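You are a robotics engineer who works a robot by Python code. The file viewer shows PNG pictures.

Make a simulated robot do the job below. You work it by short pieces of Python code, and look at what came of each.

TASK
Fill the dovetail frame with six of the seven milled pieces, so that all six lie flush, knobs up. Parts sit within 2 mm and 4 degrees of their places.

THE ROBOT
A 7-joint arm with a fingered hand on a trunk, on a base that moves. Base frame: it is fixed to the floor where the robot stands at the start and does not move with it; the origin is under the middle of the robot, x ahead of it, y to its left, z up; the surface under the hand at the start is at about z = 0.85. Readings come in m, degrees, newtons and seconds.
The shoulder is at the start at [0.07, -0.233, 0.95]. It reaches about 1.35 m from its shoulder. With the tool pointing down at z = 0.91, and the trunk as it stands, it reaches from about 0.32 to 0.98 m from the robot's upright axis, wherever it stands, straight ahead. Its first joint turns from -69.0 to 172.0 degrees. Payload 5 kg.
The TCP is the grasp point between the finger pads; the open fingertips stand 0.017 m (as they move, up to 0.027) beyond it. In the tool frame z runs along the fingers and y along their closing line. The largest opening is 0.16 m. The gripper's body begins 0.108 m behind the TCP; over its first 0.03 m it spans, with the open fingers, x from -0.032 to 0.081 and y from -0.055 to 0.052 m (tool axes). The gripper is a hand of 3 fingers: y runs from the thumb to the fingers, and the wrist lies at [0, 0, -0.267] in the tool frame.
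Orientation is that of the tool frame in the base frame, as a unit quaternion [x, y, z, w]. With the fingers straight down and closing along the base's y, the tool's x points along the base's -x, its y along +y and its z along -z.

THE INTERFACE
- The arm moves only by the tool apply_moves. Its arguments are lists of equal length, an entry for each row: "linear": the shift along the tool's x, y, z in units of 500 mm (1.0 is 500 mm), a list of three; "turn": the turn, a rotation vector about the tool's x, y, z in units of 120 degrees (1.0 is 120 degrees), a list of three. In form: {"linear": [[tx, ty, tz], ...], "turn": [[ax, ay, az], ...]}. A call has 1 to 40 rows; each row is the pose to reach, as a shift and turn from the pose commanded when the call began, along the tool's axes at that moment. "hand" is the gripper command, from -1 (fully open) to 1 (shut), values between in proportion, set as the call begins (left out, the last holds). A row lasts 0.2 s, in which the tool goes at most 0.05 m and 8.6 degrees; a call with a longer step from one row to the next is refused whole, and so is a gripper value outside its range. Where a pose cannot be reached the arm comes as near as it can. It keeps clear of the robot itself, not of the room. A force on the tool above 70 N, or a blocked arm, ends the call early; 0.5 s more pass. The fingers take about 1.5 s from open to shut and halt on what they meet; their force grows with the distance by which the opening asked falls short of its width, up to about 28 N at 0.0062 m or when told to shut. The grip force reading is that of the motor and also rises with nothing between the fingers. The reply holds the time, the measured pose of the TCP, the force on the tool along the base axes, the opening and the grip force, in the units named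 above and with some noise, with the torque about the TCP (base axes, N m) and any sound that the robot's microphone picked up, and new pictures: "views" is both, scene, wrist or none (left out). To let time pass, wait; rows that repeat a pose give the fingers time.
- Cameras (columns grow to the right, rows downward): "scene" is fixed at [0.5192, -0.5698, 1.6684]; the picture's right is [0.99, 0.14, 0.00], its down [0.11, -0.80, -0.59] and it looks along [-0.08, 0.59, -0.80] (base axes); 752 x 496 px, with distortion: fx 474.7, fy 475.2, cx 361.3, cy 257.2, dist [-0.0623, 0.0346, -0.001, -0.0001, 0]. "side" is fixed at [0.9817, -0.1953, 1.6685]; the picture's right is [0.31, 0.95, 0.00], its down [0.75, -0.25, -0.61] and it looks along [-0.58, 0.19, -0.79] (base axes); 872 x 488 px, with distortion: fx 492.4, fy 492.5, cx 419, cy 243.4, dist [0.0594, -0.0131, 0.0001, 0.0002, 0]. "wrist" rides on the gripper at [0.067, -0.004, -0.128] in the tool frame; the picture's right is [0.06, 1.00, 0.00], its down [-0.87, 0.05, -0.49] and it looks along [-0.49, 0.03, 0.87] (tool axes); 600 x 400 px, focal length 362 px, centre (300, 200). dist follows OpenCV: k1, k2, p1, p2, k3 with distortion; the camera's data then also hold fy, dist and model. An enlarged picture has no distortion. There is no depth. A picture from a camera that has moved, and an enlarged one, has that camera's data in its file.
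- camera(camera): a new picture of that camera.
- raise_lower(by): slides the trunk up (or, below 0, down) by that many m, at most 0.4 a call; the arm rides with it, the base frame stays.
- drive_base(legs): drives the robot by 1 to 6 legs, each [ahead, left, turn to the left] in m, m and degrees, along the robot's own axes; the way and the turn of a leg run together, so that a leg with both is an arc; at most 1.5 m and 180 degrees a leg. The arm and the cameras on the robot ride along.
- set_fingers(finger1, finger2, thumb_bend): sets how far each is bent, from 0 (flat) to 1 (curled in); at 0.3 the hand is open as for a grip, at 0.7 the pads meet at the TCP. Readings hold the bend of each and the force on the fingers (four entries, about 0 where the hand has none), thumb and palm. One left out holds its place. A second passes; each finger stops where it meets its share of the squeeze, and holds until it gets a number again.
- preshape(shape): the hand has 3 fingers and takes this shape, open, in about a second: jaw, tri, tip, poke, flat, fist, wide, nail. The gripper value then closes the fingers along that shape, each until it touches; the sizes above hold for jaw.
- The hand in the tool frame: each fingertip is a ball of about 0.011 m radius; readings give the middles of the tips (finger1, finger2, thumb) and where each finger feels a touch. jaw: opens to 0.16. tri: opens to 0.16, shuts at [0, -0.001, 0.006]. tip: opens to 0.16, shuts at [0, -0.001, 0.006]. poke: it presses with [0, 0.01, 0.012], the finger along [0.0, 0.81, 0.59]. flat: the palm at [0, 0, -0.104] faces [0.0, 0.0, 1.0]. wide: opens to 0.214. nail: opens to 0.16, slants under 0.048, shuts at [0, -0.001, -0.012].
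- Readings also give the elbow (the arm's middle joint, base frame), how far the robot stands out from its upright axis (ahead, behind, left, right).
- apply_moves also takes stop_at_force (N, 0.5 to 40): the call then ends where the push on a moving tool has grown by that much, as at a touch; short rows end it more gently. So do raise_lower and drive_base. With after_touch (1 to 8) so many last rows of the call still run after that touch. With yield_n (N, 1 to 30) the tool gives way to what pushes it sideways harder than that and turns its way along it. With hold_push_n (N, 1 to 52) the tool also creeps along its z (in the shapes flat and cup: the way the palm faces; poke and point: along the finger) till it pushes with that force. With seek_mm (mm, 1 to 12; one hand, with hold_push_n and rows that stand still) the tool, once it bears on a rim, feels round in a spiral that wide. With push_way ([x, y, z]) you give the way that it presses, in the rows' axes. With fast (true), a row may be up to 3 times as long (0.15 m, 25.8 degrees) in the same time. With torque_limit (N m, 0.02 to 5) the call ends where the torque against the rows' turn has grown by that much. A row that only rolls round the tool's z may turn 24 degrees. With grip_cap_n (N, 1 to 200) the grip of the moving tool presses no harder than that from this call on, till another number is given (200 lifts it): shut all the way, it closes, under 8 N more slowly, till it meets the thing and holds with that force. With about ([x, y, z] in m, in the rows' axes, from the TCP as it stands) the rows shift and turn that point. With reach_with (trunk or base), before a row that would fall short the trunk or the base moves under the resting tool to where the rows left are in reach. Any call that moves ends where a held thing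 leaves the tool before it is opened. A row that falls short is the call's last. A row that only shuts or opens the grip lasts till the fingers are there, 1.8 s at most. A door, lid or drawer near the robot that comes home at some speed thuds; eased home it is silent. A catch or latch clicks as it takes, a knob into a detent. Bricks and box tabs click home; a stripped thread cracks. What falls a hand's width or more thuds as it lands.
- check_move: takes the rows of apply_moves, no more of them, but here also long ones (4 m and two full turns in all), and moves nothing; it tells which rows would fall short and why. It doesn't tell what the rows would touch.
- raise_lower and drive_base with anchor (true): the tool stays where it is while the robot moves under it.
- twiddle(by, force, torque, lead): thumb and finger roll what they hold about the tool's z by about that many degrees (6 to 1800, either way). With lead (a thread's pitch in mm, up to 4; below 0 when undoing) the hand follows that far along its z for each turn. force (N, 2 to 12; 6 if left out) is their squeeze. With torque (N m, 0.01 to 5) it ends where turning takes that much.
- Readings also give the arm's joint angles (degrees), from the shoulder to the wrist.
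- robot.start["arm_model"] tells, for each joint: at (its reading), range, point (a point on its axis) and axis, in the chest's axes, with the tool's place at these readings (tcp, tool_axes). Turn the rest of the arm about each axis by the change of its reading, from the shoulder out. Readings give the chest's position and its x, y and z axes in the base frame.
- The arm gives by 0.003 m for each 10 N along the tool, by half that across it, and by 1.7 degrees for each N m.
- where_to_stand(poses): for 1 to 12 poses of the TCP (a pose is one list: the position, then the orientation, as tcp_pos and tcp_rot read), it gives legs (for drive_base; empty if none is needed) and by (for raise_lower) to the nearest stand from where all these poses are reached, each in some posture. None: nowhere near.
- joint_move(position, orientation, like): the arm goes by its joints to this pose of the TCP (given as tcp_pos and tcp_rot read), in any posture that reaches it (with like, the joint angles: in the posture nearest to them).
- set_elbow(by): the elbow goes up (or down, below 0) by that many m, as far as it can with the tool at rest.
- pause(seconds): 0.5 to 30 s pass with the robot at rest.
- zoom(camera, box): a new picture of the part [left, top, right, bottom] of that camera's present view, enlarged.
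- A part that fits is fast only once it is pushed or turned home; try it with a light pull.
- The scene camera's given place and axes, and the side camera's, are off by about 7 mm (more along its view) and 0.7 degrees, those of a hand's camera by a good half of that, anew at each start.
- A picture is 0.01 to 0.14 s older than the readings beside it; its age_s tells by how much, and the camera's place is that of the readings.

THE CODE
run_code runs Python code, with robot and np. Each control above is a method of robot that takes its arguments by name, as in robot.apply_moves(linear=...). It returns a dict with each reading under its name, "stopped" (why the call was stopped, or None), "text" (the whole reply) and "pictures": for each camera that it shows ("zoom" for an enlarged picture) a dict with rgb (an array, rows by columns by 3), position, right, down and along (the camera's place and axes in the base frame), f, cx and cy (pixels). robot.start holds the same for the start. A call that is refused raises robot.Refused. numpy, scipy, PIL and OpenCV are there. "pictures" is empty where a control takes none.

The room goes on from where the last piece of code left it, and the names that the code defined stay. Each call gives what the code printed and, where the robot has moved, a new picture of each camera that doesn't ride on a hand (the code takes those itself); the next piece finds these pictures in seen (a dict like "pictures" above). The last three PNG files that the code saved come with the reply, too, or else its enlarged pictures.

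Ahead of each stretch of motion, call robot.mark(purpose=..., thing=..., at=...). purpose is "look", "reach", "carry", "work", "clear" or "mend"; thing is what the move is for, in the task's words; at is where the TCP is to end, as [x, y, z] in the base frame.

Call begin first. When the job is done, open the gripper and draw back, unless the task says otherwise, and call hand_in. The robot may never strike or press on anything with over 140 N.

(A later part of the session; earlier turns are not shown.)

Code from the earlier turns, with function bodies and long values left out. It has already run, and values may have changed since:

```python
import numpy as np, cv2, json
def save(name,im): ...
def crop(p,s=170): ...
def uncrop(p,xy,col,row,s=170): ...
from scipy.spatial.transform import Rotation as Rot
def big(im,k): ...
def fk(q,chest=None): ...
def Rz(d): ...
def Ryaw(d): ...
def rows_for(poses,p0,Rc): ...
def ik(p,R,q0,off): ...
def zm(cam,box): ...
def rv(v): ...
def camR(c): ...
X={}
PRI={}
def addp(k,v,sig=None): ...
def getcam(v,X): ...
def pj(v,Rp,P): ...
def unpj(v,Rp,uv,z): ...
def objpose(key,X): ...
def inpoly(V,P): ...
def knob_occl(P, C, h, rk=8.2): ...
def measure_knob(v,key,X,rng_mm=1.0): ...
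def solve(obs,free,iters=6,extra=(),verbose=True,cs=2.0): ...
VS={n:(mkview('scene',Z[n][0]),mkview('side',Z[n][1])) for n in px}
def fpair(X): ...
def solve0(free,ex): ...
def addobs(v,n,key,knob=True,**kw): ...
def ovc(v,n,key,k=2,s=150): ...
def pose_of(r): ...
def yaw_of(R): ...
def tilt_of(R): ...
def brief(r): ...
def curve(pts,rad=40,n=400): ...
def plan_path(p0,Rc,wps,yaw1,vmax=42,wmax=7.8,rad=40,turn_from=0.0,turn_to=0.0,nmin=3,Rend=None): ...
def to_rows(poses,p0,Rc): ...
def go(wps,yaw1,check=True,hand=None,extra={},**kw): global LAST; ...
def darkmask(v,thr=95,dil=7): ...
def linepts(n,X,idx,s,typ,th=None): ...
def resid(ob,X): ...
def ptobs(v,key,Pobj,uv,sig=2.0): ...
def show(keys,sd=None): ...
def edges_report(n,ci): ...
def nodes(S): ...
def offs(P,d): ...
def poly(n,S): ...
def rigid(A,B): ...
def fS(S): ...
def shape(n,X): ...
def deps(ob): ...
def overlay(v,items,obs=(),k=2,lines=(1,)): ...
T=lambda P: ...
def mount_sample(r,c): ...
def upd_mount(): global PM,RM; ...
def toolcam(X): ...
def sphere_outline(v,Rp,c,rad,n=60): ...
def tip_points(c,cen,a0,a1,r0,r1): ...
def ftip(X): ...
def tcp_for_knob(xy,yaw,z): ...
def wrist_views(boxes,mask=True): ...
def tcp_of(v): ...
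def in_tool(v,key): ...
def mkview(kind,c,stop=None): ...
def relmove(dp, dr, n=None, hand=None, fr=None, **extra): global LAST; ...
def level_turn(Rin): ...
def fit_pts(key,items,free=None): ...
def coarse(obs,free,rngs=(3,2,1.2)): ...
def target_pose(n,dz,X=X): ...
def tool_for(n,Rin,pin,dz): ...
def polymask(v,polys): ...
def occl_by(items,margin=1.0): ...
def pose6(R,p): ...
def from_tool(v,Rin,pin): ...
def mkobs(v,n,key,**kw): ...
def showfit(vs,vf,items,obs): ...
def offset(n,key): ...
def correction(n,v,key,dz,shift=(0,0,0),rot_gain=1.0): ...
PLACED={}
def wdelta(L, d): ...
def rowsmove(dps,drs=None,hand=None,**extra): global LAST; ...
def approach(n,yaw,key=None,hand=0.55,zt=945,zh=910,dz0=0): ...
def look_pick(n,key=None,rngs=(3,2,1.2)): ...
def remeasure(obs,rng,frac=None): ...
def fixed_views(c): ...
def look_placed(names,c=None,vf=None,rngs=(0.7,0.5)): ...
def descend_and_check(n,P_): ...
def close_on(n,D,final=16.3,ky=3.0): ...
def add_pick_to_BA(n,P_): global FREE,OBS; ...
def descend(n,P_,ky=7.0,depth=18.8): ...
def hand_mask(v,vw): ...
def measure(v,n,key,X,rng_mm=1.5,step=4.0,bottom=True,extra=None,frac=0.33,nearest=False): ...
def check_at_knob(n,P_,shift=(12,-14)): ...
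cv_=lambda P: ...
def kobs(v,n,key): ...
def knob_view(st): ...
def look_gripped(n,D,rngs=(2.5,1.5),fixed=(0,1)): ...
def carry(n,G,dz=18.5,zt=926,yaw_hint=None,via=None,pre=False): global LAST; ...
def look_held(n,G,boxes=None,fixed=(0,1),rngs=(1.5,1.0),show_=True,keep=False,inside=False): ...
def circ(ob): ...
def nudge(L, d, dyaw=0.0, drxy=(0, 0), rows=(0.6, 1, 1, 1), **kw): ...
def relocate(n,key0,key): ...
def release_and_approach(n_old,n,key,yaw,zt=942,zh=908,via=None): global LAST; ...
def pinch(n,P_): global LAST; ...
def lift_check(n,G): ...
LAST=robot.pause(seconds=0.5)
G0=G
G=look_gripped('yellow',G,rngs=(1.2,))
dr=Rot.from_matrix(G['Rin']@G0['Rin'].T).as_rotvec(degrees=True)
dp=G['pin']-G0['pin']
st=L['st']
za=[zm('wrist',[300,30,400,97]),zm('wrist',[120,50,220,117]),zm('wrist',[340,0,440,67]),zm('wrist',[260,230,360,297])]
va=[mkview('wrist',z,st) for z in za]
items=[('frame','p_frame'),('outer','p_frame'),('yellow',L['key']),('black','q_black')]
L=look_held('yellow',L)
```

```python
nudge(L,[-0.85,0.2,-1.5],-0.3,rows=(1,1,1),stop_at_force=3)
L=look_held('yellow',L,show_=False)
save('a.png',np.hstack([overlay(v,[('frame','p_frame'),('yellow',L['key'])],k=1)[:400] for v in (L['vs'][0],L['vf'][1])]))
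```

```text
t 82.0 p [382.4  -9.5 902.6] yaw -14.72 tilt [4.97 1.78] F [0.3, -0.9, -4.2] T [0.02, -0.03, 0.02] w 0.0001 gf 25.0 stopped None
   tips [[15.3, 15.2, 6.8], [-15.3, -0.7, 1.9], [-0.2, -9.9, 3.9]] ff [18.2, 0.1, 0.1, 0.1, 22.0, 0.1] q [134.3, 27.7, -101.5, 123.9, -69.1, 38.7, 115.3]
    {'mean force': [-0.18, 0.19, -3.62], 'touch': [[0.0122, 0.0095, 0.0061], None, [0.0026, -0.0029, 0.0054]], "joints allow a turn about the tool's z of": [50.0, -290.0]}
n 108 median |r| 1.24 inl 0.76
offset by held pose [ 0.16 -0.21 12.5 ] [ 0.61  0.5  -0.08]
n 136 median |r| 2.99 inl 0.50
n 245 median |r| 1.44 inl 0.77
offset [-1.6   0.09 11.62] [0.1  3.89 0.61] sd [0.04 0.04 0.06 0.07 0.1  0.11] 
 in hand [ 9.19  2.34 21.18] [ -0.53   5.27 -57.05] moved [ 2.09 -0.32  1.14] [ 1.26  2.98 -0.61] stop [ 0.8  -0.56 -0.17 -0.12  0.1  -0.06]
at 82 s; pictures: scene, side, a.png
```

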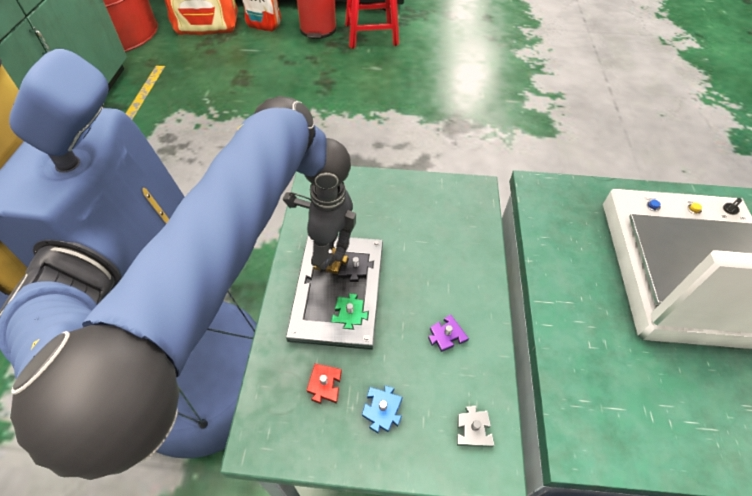

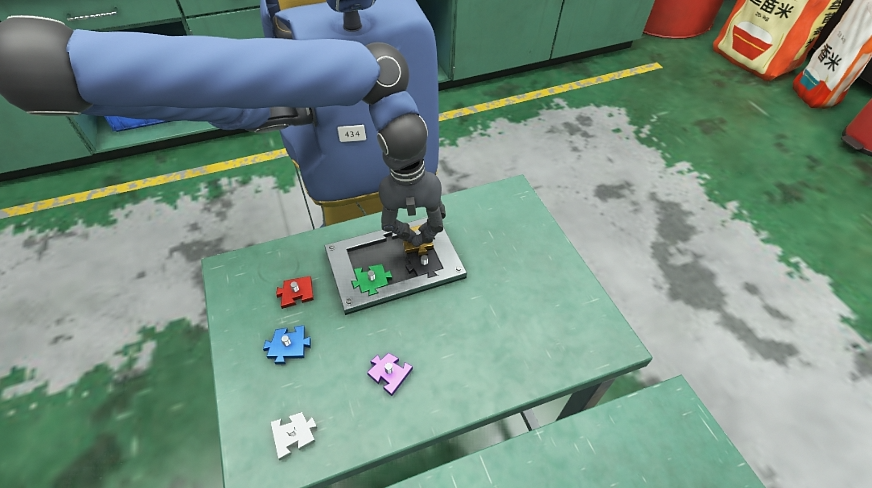

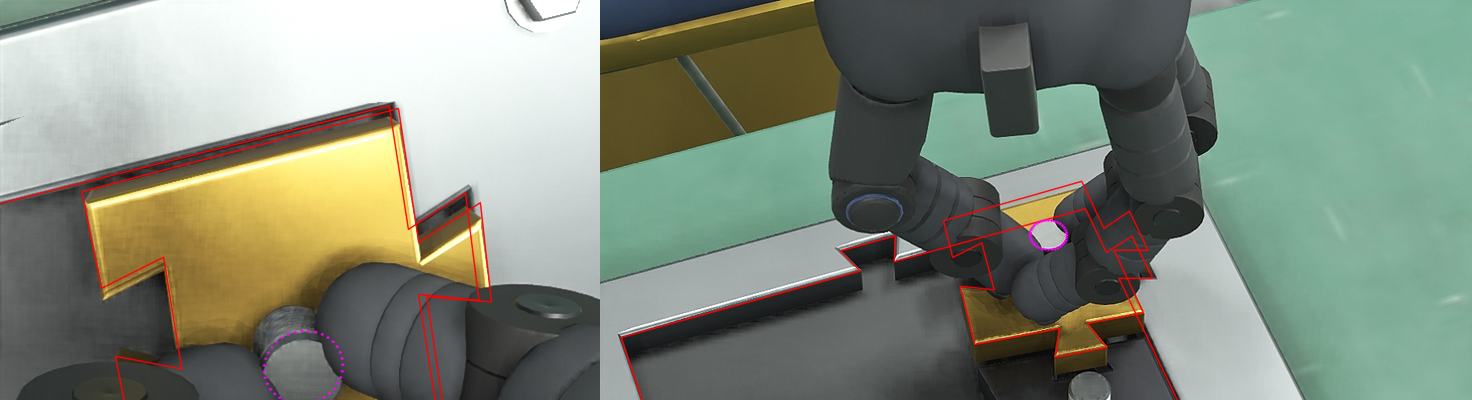

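```python
def tight(n,L,reset=True):
    key,st=L['key'],L['st']
    if reset:
        X[key]=PRI[key][0].copy(); remeasure(L['of'],0.8); solve(L['of'],[st],verbose=False)
    R0_,p0_=in_tool(L['vs'][0],key)
    for o in L['op']:
        if not o.get('knob'): o['kw']['nearest']=True
    PRI[key]=(X[key].copy(),np.array([.5,.5,.5,.3,.3,.3]))
    for rg in (0.6,0.5): remeasure(L['op'],rg); sd=solve(L['of']+L['op'],[key,st],verbose=rg<0.55)
    Rn,pn=in_tool(L['vs'][0],key)
    print('offset',*offset(n,key),'moved',pn-p0_,Rot.from_matrix(Rn@R0_.T).as_rotvec(degrees=True))
    L.update(Rin=Rn,pin=pn)
    showfit(L['vs'],L['vf'],[(n,key),('frame','p_frame'),('outer','p_frame')]+list(PLACED.items()),L['of']+L['op'])
tight('yellow',L)
```

```text
n 273 median |r| 0.75 inl 0.88
offset [ 0.15 -0.26 12.6 ] [ 0.67  0.41 -0.11] moved [ 0.01  0.02 -0.05] [-0.04 -0.07  0.03]
at 82 s; pictures: a.png, b.png
```

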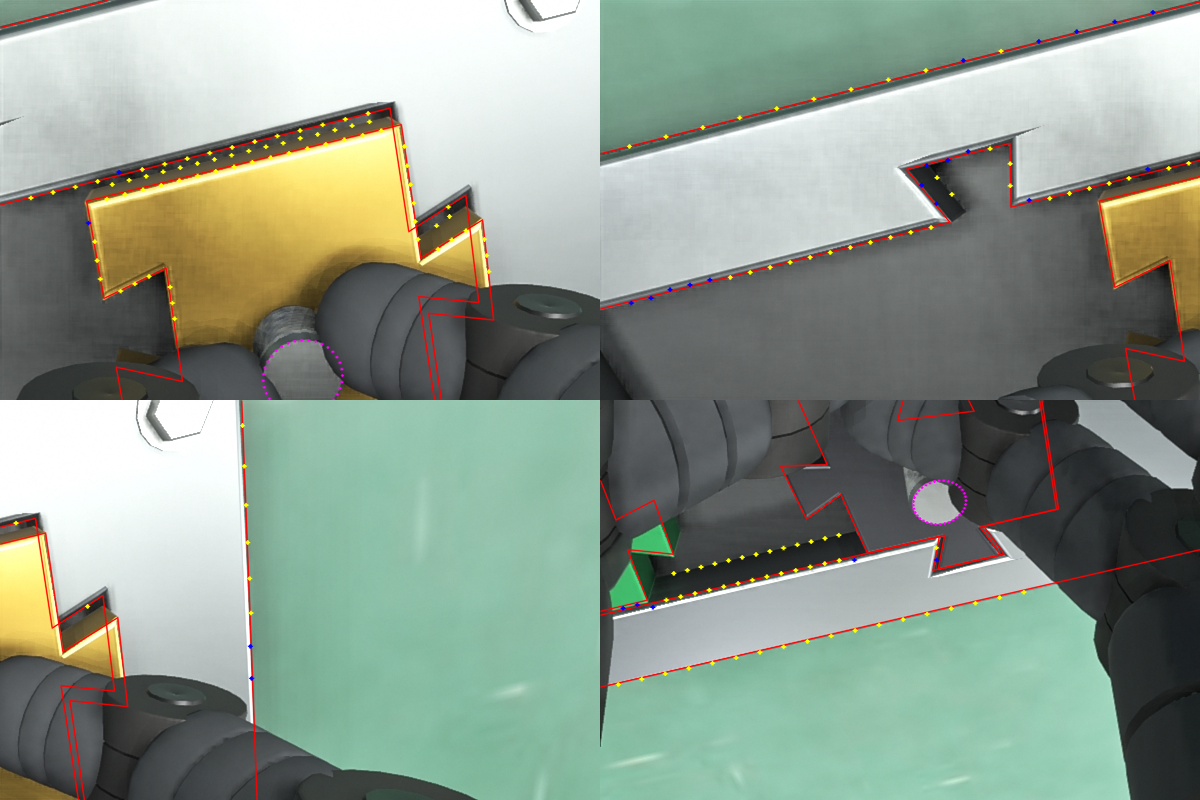

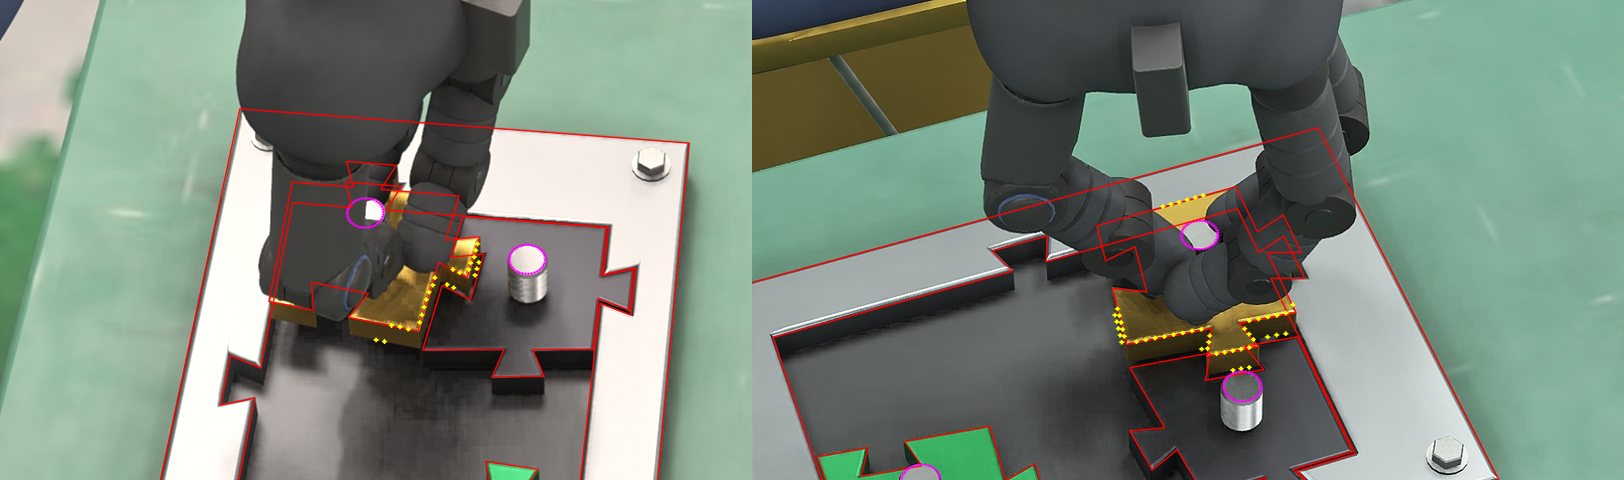

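```python
rowsmove([wdelta(L,[0,0.1,-z]) for z in (1.5,4,7,10,12.5,14)],stop_at_force=5)
L=look_held('yellow',L,inside=True,keep=True)
```

```text
t 83.5 p [381.4  -9.9 889.5] yaw -14.61 tilt [4.97 1.79] F [-1.7, 0.6, -0.5] T [-0.03, -0.04, 0.03] w 0.0001 gf 25.0 stopped None
   tips [[15.3, 15.2, 6.8], [-15.3, -0.7, 1.9], [-0.2, -9.9, 3.9]] ff [19.0, 0.0, 0.0, 0.0, 22.2, 0.0] q [133.7, 27.6, -102.1, 124.6, -68.3, 37.5, 115.7]
    {'touch': [[0.0121, 0.0091, 0.0062], None, [0.0025, -0.0034, 0.0053]], "joints allow a turn about the tool's z of": [50.0, -290.0]}
n 113 median |r| 0.60 inl 0.90
offset by held pose [ 0.86 -0.49  0.08] [ 0.43  0.8  -0.31]
at 83 s; pictures: scene, side, a.png, b.png
```

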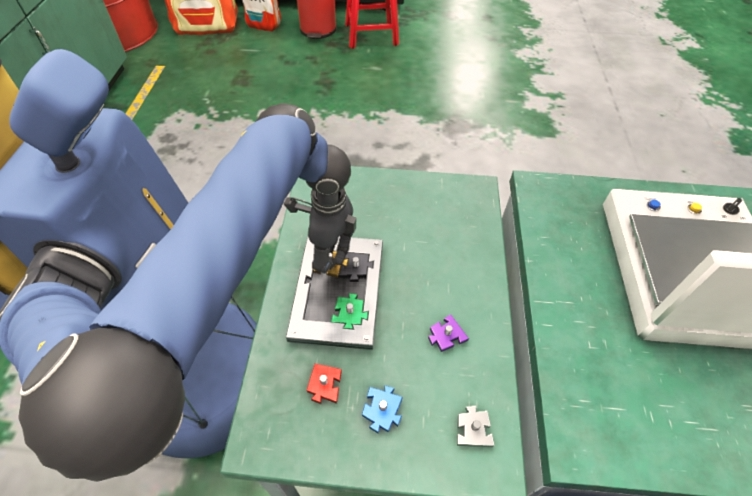

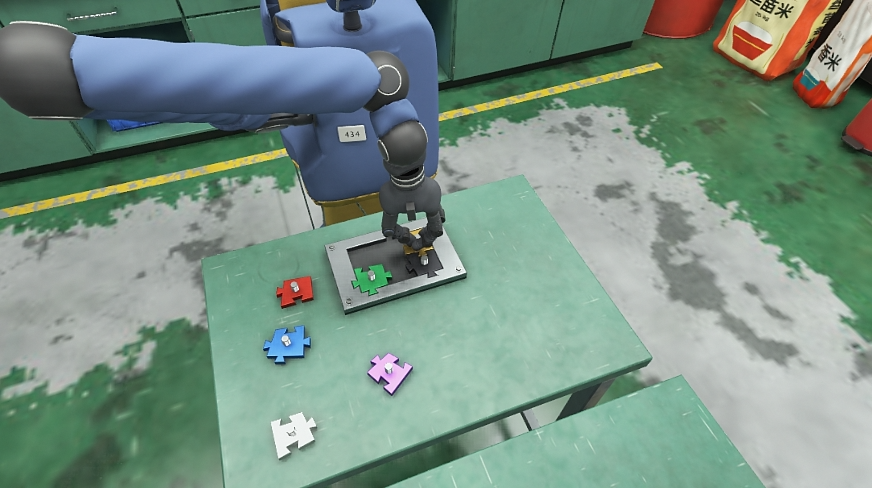

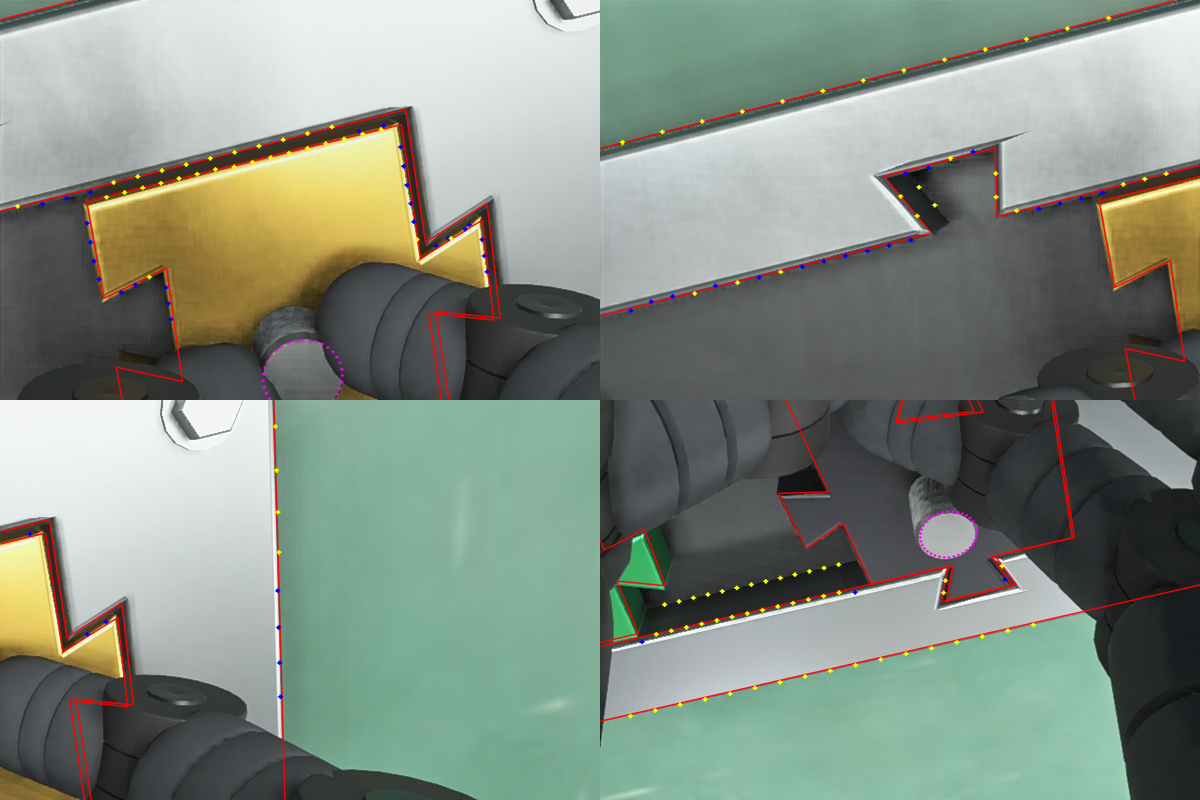

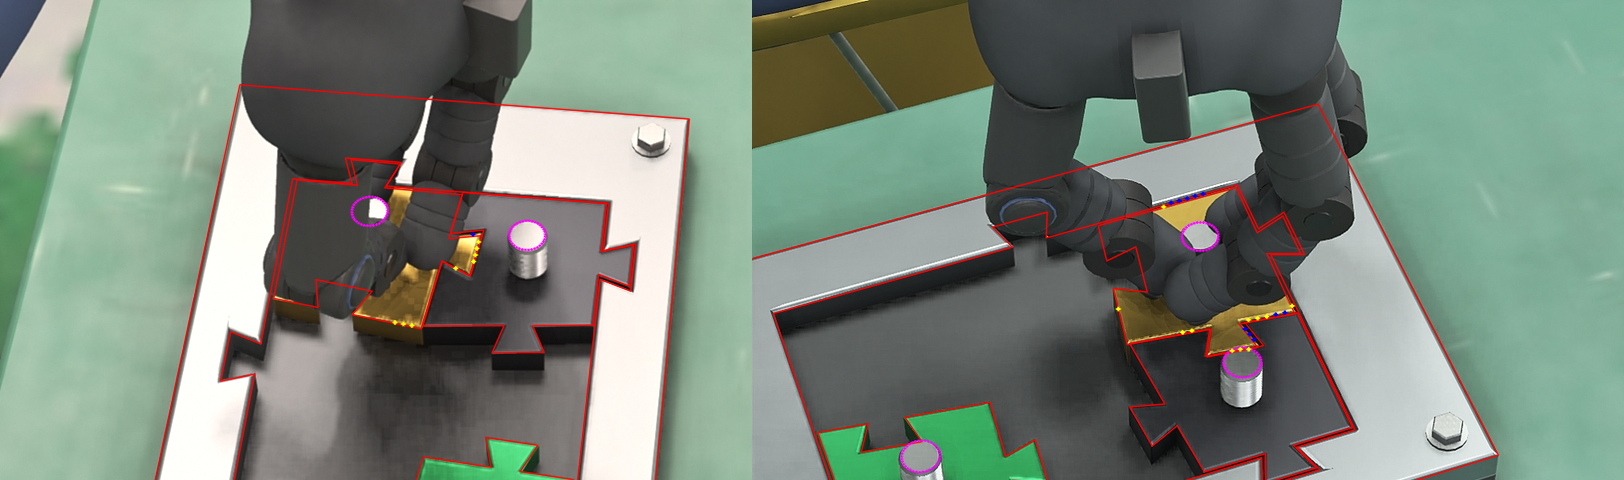

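```python
nudge(L,[-0.85,0.3,0],0,rows=(1,1,1))
L=look_held('yellow',L,inside=True,keep=True,show_=False)
tight('yellow',L,reset=False)
```

```text
t 84.1 p [382.2  -9.9 888.5] yaw -14.72 tilt [4.97 1.78] F [-0.2, -0.1, 0.4] T [-0.04, -0.02, 0.0] w 0.0002 gf 25.1 stopped None
   tips [[15.3, 15.2, 6.8], [-15.3, -0.7, 1.9], [-0.2, -9.9, 3.9]] ff [19.3, 0.0, 0.0, 0.0, 25.0, 0.0] q [133.7, 27.5, -102.1, 124.6, -68.3, 37.5, 115.9]
    {'mean force': [-0.04, -0.41, -0.55], 'touch': [[0.0124, 0.0092, 0.0059], None, [0.0016, -0.0026, 0.0052]], "joints allow a turn about the tool's z of": [50.0, -290.0]}
n 99 median |r| 1.08 inl 0.73
offset by held pose [0.73 0.18 0.11] [ 0.34  0.82 -0.41]
n 214 median |r| 1.09 inl 0.79
offset [0.75 0.2  0.42] [ 0.91  0.22 -0.33] moved [-0.01  0.06 -0.29] [-0.7  -0.41 -0.13]
at 84 s; pictures: scene, side, a.png, b.png
```

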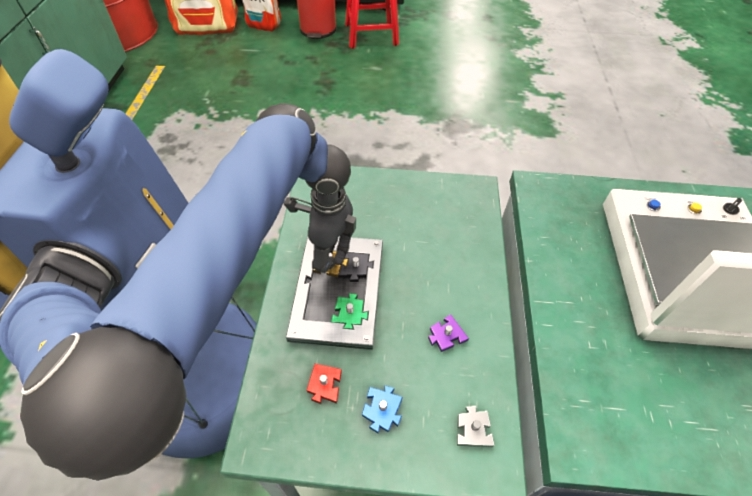

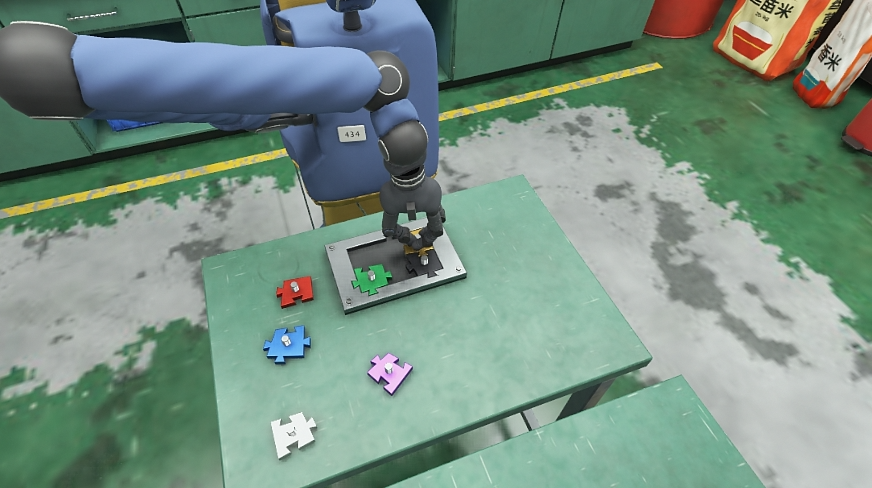

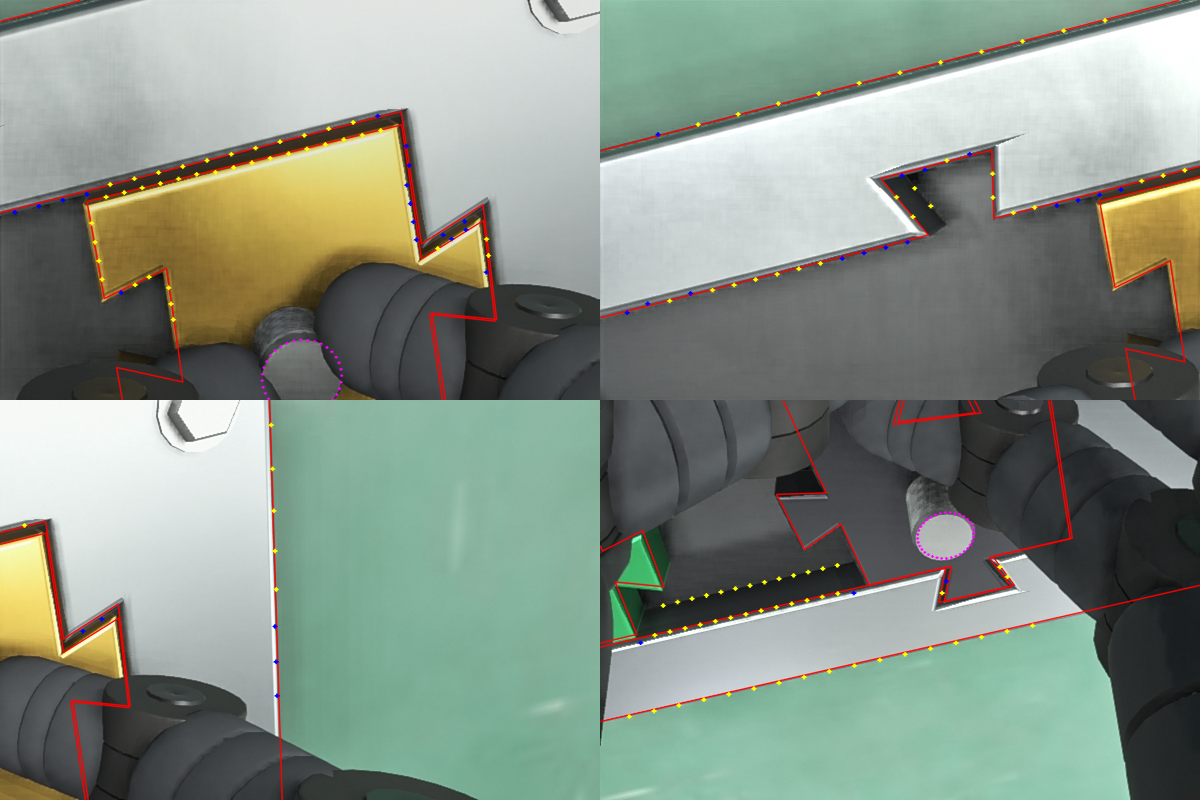

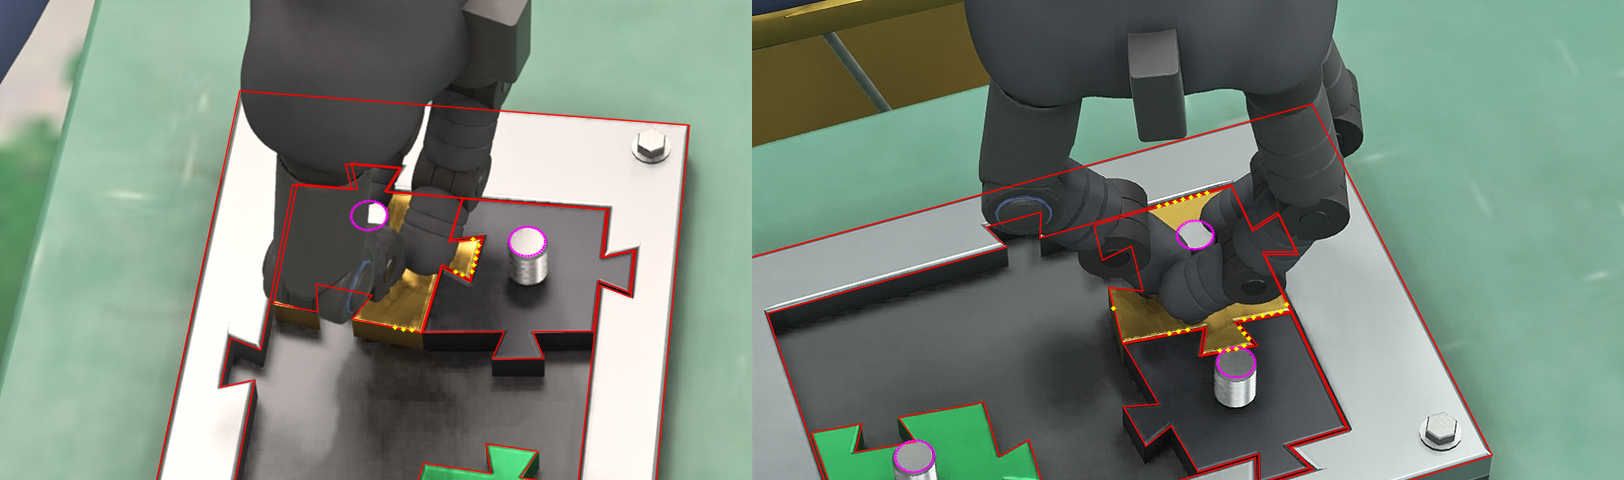

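```python
ow=relocate('white','p_white','p_white2')
KPIN=np.array([7.6,0.0,19.4])
if np.abs(X['p_white2']-X['p_white']).max()<2:
    release_and_approach('yellow','white','p_white2',-5,zt=945)
    P_=look_pick('white','p_white2')
    _=look_placed(['yellow','black'],c=[400,-10,870])
```

```text
n 272 median |r| 0.66 inl 0.94
n 272 median |r| 0.70 inl 0.95
white [ 675.09 -311.09  -85.93] was [ 675.06 -311.04  -85.93]
t 85.6 p [379.6  -8.8 888.4] yaw -14.72 tilt [4.97 1.78] F [-0.4, 0.3, 0.1] T [0.04, 0.02, 0.0] w 0.0284 gf 0.0 stopped None
   tips [[15.6, 24.9, 6.8], [-14.9, 23.2, 6.4], [-0.1, -26.8, 5.1]] ff [0.0, 0.1, 0.1, 0.0, 0.3, 0.0] q [133.6, 27.6, -102.0, 124.7, -68.2, 37.4, 116.0]
    {'mean force': [0.27, 0.09, 1.32], "joints allow a turn about the tool's z of": [50.0, -290.0]}
rows 15
t 89.0 p [ 684.1 -310.6  909.7] yaw -5.27 tilt [0.12 0.11] F [-0.3, 0.5, -0.3] T [0.01, 0.0, 0.02] w 0.032 gf 0.1 stopped None
   tips [[15.2, 27.6, 7.7], [-15.5, 27.5, 5.8], [-0.4, -27.7, 4.5]] ff [0.0, 0.1, 0.0, 0.0, 0.1, 0.1] q [138.4, 27.8, -138.0, 85.6, -73.3, 42.7, 50.8]
    {"joints allow a turn about the tool's z of": [120.0, -220.0]}
n 137 median |r| 0.79 inl 0.93
n 137 median |r| 0.86 inl 0.94
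stop [ 0.22 -0.28 -0.59  0.09  0.18 -0.04] knob in tool [ 7.39 -0.2  46.84] [  0.4    0.24 -57.3 ]
yellow placed offset [ 0.68 -0.12  1.12] [0.   0.   0.23]
black placed offset [-0.21  0.23  0.56] [0.   0.   0.51]
at 89 s; pictures: scene, side, w.png, a.png, b.png
```

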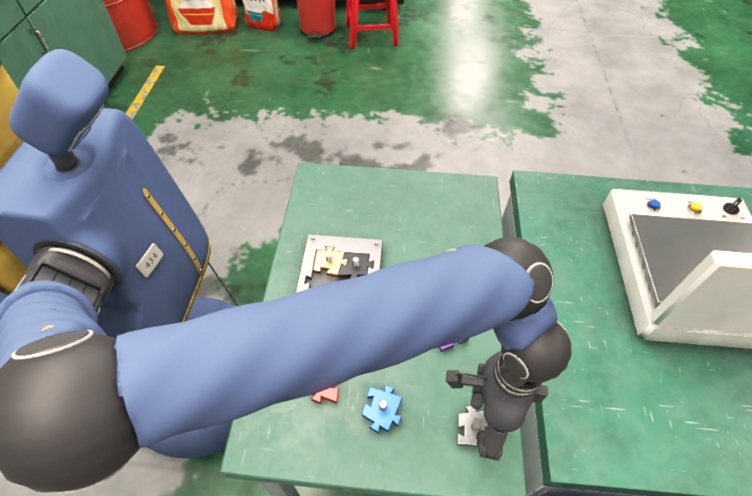

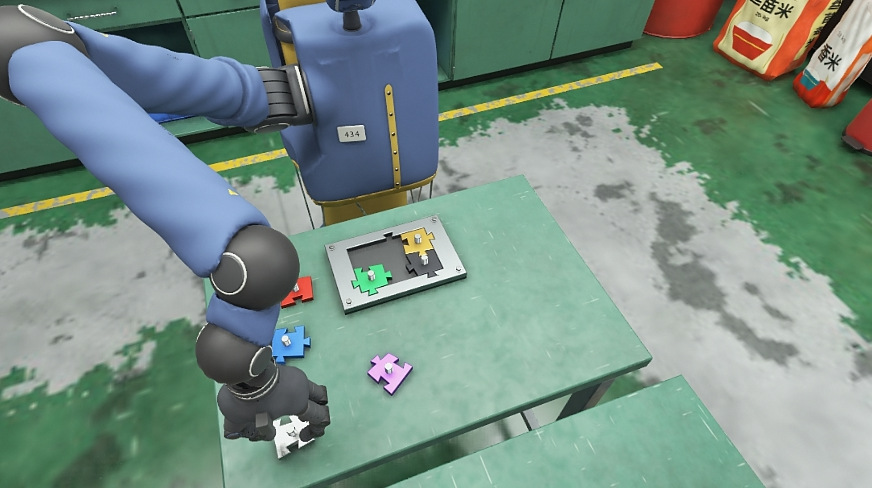

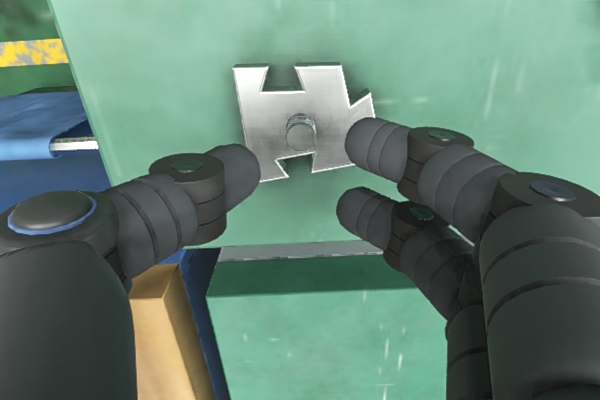

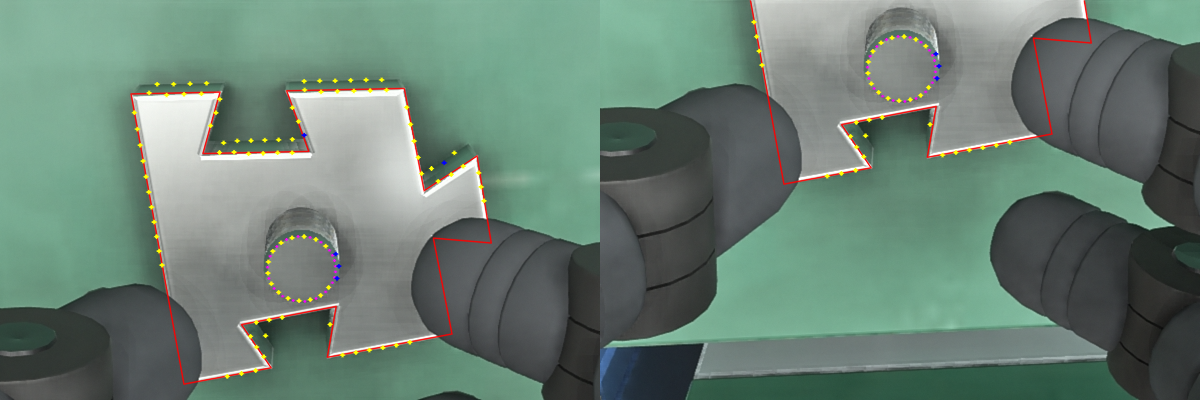

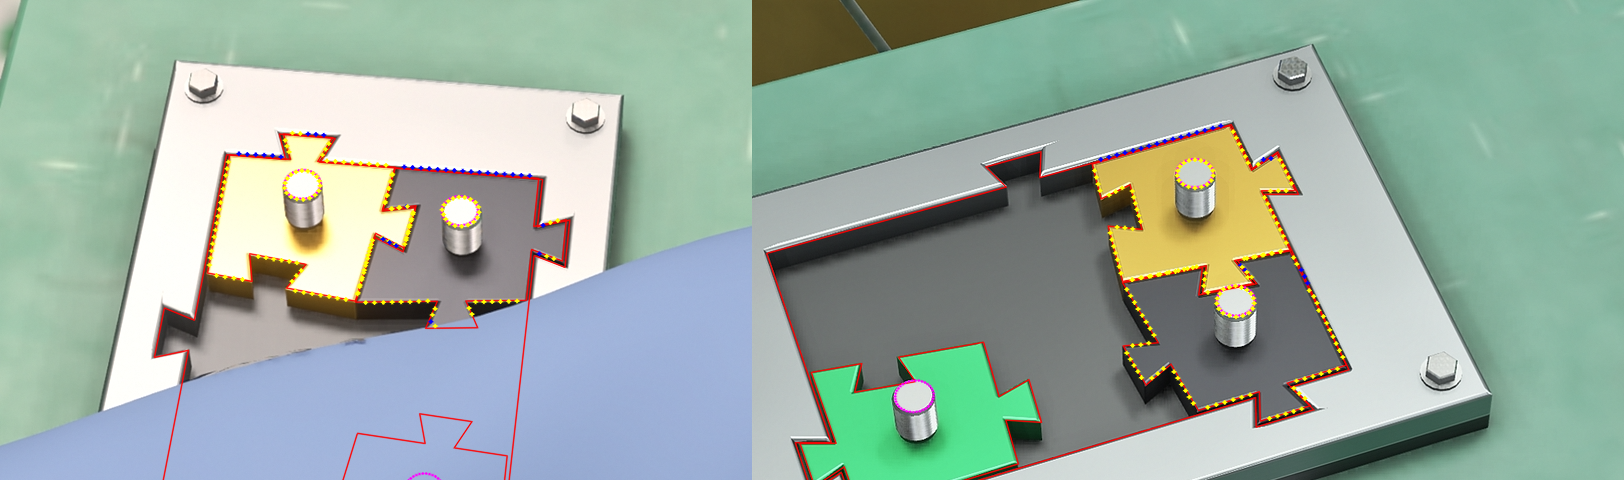

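```python
def knob_only(n,vf):
    addp('tmpk',X['q_'+n].copy(),[3,3,0.01,3]); ko=[kobs(v,n,'tmpk') for v in vf]
    for rg in (1.0,0.6): remeasure(ko,rg); solve(ko,['tmpk'],verbose=False)
    print(n,'knob-only offset',offset(n,'tmpk')[0],[len(o['M']) for o in ko],[np.round(np.median(np.abs(resid(o,X))),2) for o in ko])
vf=[_[0]['v'],_[2]['v']]
for n in ('yellow','black'): knob_only(n,vf)
# the same measure on pieces lying on the table, for reference
for n in ('red','blue','white','yellow','black'):
    addp('tmpk',[*X['p_'+n],X['ztop'][0]],[3,3,0.01,3]); ko=[kobs(v,n,'tmpk') for v in VS[n]]
    for rg in (1.0,0.6): remeasure(ko,rg); solve(ko,['tmpk'],verbose=False)
    print(n,X['tmpk']-[*X['p_'+n],X['ztop'][0]])
print('frame top over table pieces',X['p_frame'][3]-X['ztop'][0])
save('a.png',np.hstack([big(vf[0]['cam']['rgb'][100:380,180:600],2)[:560],big(vf[1]['cam']['rgb'][100:380,300:640],2)]))
```

```text
yellow knob-only offset [ 0.5  -0.01  0.29] [18, 18] [np.float64(0.17), np.float64(0.37)]
black knob-only offset [ 0.47 -0.15  0.4 ] [18, 18] [np.float64(0.29), np.float64(0.17)]
red [ 0.02 -0.01  0.    0.04]
blue [ 0.   -0.   -0.    0.01]
white [ 0.02 -0.02  0.    0.1 ]
yellow [-0.01  0.13  0.   -0.15]
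black [ 0.03 -0.08  0.    0.13]
frame top over table pieces 7.813957265342651
at 89 s; pictures: a.png
```

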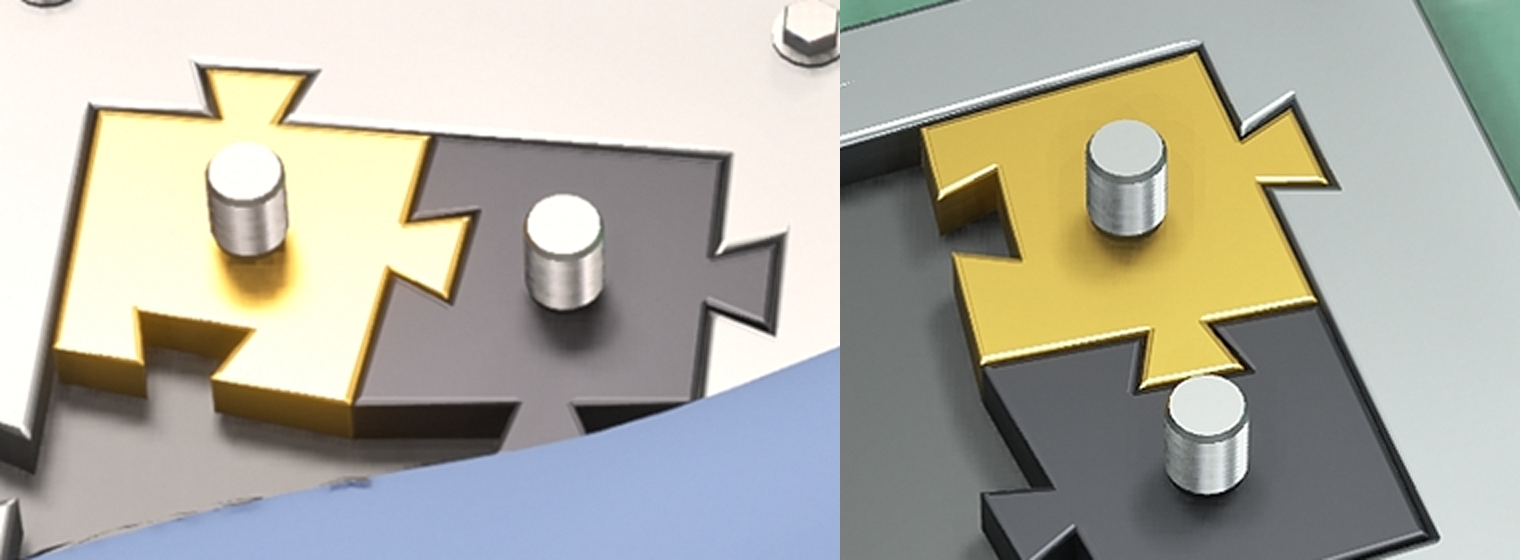

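```python
def pinch(n,P_,cap=15):
    global LAST
    Rin,pin=in_tool(P_['vs'][0],P_['key']); dp=pin-KPIN-[0,0,0.6]; print('dp',dp)
    assert np.abs(dp[:2]).max()<6
    rowsmove([[dp[0]*a,dp[1]*a,dp[2]*b] for a,b in ((.5,.15),(.9,.34),(1,.53),(1,.72),(1,.88),(1,.97),(1,1),(1,1))],hand=0.7,stop_at_force=4)
    D=check_at_knob(n,P_,shift=(10,-12))
    for it in range(2):
        e=D['pin']-KPIN
        if abs(e[0])<1.0 and abs(e[1])<2.0 and -0.8<e[2]<0.8: break
        rowsmove([e*[.85,.6,.8]]*3,**({'hand':0.78} if it==0 else {}))
        D=check_at_knob(n,P_,shift=(16,-20))
    e=D['pin']-KPIN
    if not(abs(e[0])<1.3 and abs(e[1])<2.5 and -1.3<e[2]<1.1) or max(LAST['finger forces'])>0.25: print('NOT CLOSED',e); return D,None
    rowsmove([np.zeros(3)]*2,hand=1,grip_cap_n=cap)
    return D,look_gripped(n,D)
P_['key']='p_white'
for o in P_['o']: o['key']='p_white'
add_pick_to_BA('white',P_)
D,G=pinch('white',P_)
```

```text
n 3584 median |r| 0.53 inl 0.93
n 3581 median |r| 0.53 inl 0.94
c_wrist [-0.59  2.2   2.19  0.05  0.03 -0.02] [0.26 0.27 0.73 0.05 0.06 0.07]
s46 [ 0.03 -0.09 -0.4   0.01  0.07 -0.05] [0.47 0.45 0.23 0.09 0.08 0.07]
ztop [862.55] [0.77]
p_frame [401.81 -61.79   1.57 870.34] [0.33 0.34 0.06 0.77]
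p_white [ 674.97 -310.9   -85.95] [0.51 0.48 0.08]
k_white [26.94  0.72] [0.04 0.04]
[ 7.41 -0.14 46.93] [  0.29   0.18 -57.3 ]
dp [-0.19 -0.14 26.93]
t 90.7 p [ 683.6 -311.3  880.1] yaw -5.27 tilt [0.23 0.1 ] F [0.7, -0.1, 1.7] T [-0.04, -0.01, -0.04] w 0.024 gf 0.2 stopped None
   tips [[14.6, 22.7, 5.7], [-15.1, 22.5, 6.3], [-0.4, -24.3, 5.2]] ff [0.0, 0.8, 0.0, 0.1, 1.0, 0.0] q [136.6, 29.0, -137.2, 87.2, -72.1, 40.2, 52.5]
    {'touch': [None, [-0.0121, 0.0212, 0.0193], [0.001, -0.0274, 0.0181]], "joints allow a turn about the tool's z of": [120.0, -220.0]}
n 101 median |r| 2.57 inl 0.61
n 107 median |r| 0.64 inl 0.88
stop [ 0.36 -0.41 -0.31 -0.02 -0.18 -0.18] knob in tool [ 7.96  0.44 18.07] [  0.06   0.17 -57.3 ]
t 91.9 p [ 683.7 -312.5  882. ] yaw -5.27 tilt [0.23 0.1 ] F [0.3, -0.5, 0.4] T [-0.02, 0.0, -0.02] w 0.0142 gf 2.7 stopped None
   tips [[14.5, 17.0, 5.4], [-15.1, 13.0, 3.9], [-0.3, -14.0, 2.4]] ff [1.0, 0.0, 0.0, 0.1, 0.7, 0.0] q [136.6, 29.0, -137.2, 87.1, -72.1, 40.3, 52.3]
    {'mean force': [-0.06, 0.27, -0.06], 'touch': [[0.0116, 0.0075, 0.0049], None, [0.0049, -0.0039, 0.0029]], "joints allow a turn about the tool's z of": [120.0, -220.0]}
n 95 median |r| 2.65 inl 0.58
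n 104 median |r| 1.31 inl 0.71
stop [ 0.24 -1.12 -0.91  0.48  0.05 -1.35] knob in tool [ 9.01  1.64 18.62] [  0.36   0.67 -57.3 ]
t 92.8 p [ 683.9 -312.3  882.8] yaw -5.27 tilt [0.23 0.1 ] F [0.0, -1.3, 0.1] T [-0.03, -0.01, -0.02] w 0.0172 gf 0.1 stopped stopped in row 2: the held thing left the tool; the commanded pose is now the measured one
   tips [[14.8, 18.6, 6.7], [-14.9, 18.8, 5.2], [0.4, -20.5, 5.8]] ff [0.0, 0.1, 0.1, 0.0, 0.0, 0.1] q [136.7, 28.9, -137.1, 87.1, -72.2, 40.3, 52.4]
    {"joints allow a turn about the tool's z of": [120.0, -220.0], 'stopped in row 2': 'the held thing left the tool; the commanded pose is now the measured one'}
n 101 median |r| 2.35 inl 0.62
n 108 median |r| 1.34 inl 0.76
stop [ 0.65 -2.08 -1.45  0.28  0.04 -1.44] knob in tool [ 8.34  0.74 19.67] [  0.31   0.49 -57.3 ]
t 94.1 p [ 683.9 -312.2  882.9] yaw -5.27 tilt [0.23 0.1 ] F [-0.4, 1.0, 0.2] T [0.02, -0.03, -0.02] w 0.0032 gf 15.3 stopped None
   tips [[14.2, 15.1, 7.3], [-15.4, 2.5, 3.0], [0.3, -12.6, 4.1]] ff [11.1, 0.0, 0.0, 0.0, 11.7, 0.0] q [136.7, 28.9, -137.1, 87.1, -72.2, 40.4, 52.4]
    {'mean force': [0.14, -0.19, 0.26], 'touch': [[0.0123, 0.0081, 0.0066], None, [0.0041, -0.0041, 0.0037]], "joints allow a turn about the tool's z of": [120.0, -220.0]}
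n 155 median |r| 2.43 inl 0.60
n 157 median |r| 1.73 inl 0.68
n 169 median |r| 1.20 inl 0.77
[ 675.57 -308.54  -80.11  862.89    0.99   -0.11] [0.04 0.03 0.09 0.11 0.19 0.21] 
 in hand [ 7.73  1.93 18.47] [ -0.2  -0.5 -57.3] stop [ 0.32 -0.9  -2.32  0.19 -0.49 -0.76]
at 94 s; pictures: scene, side, c.png, a.png, b.png
```

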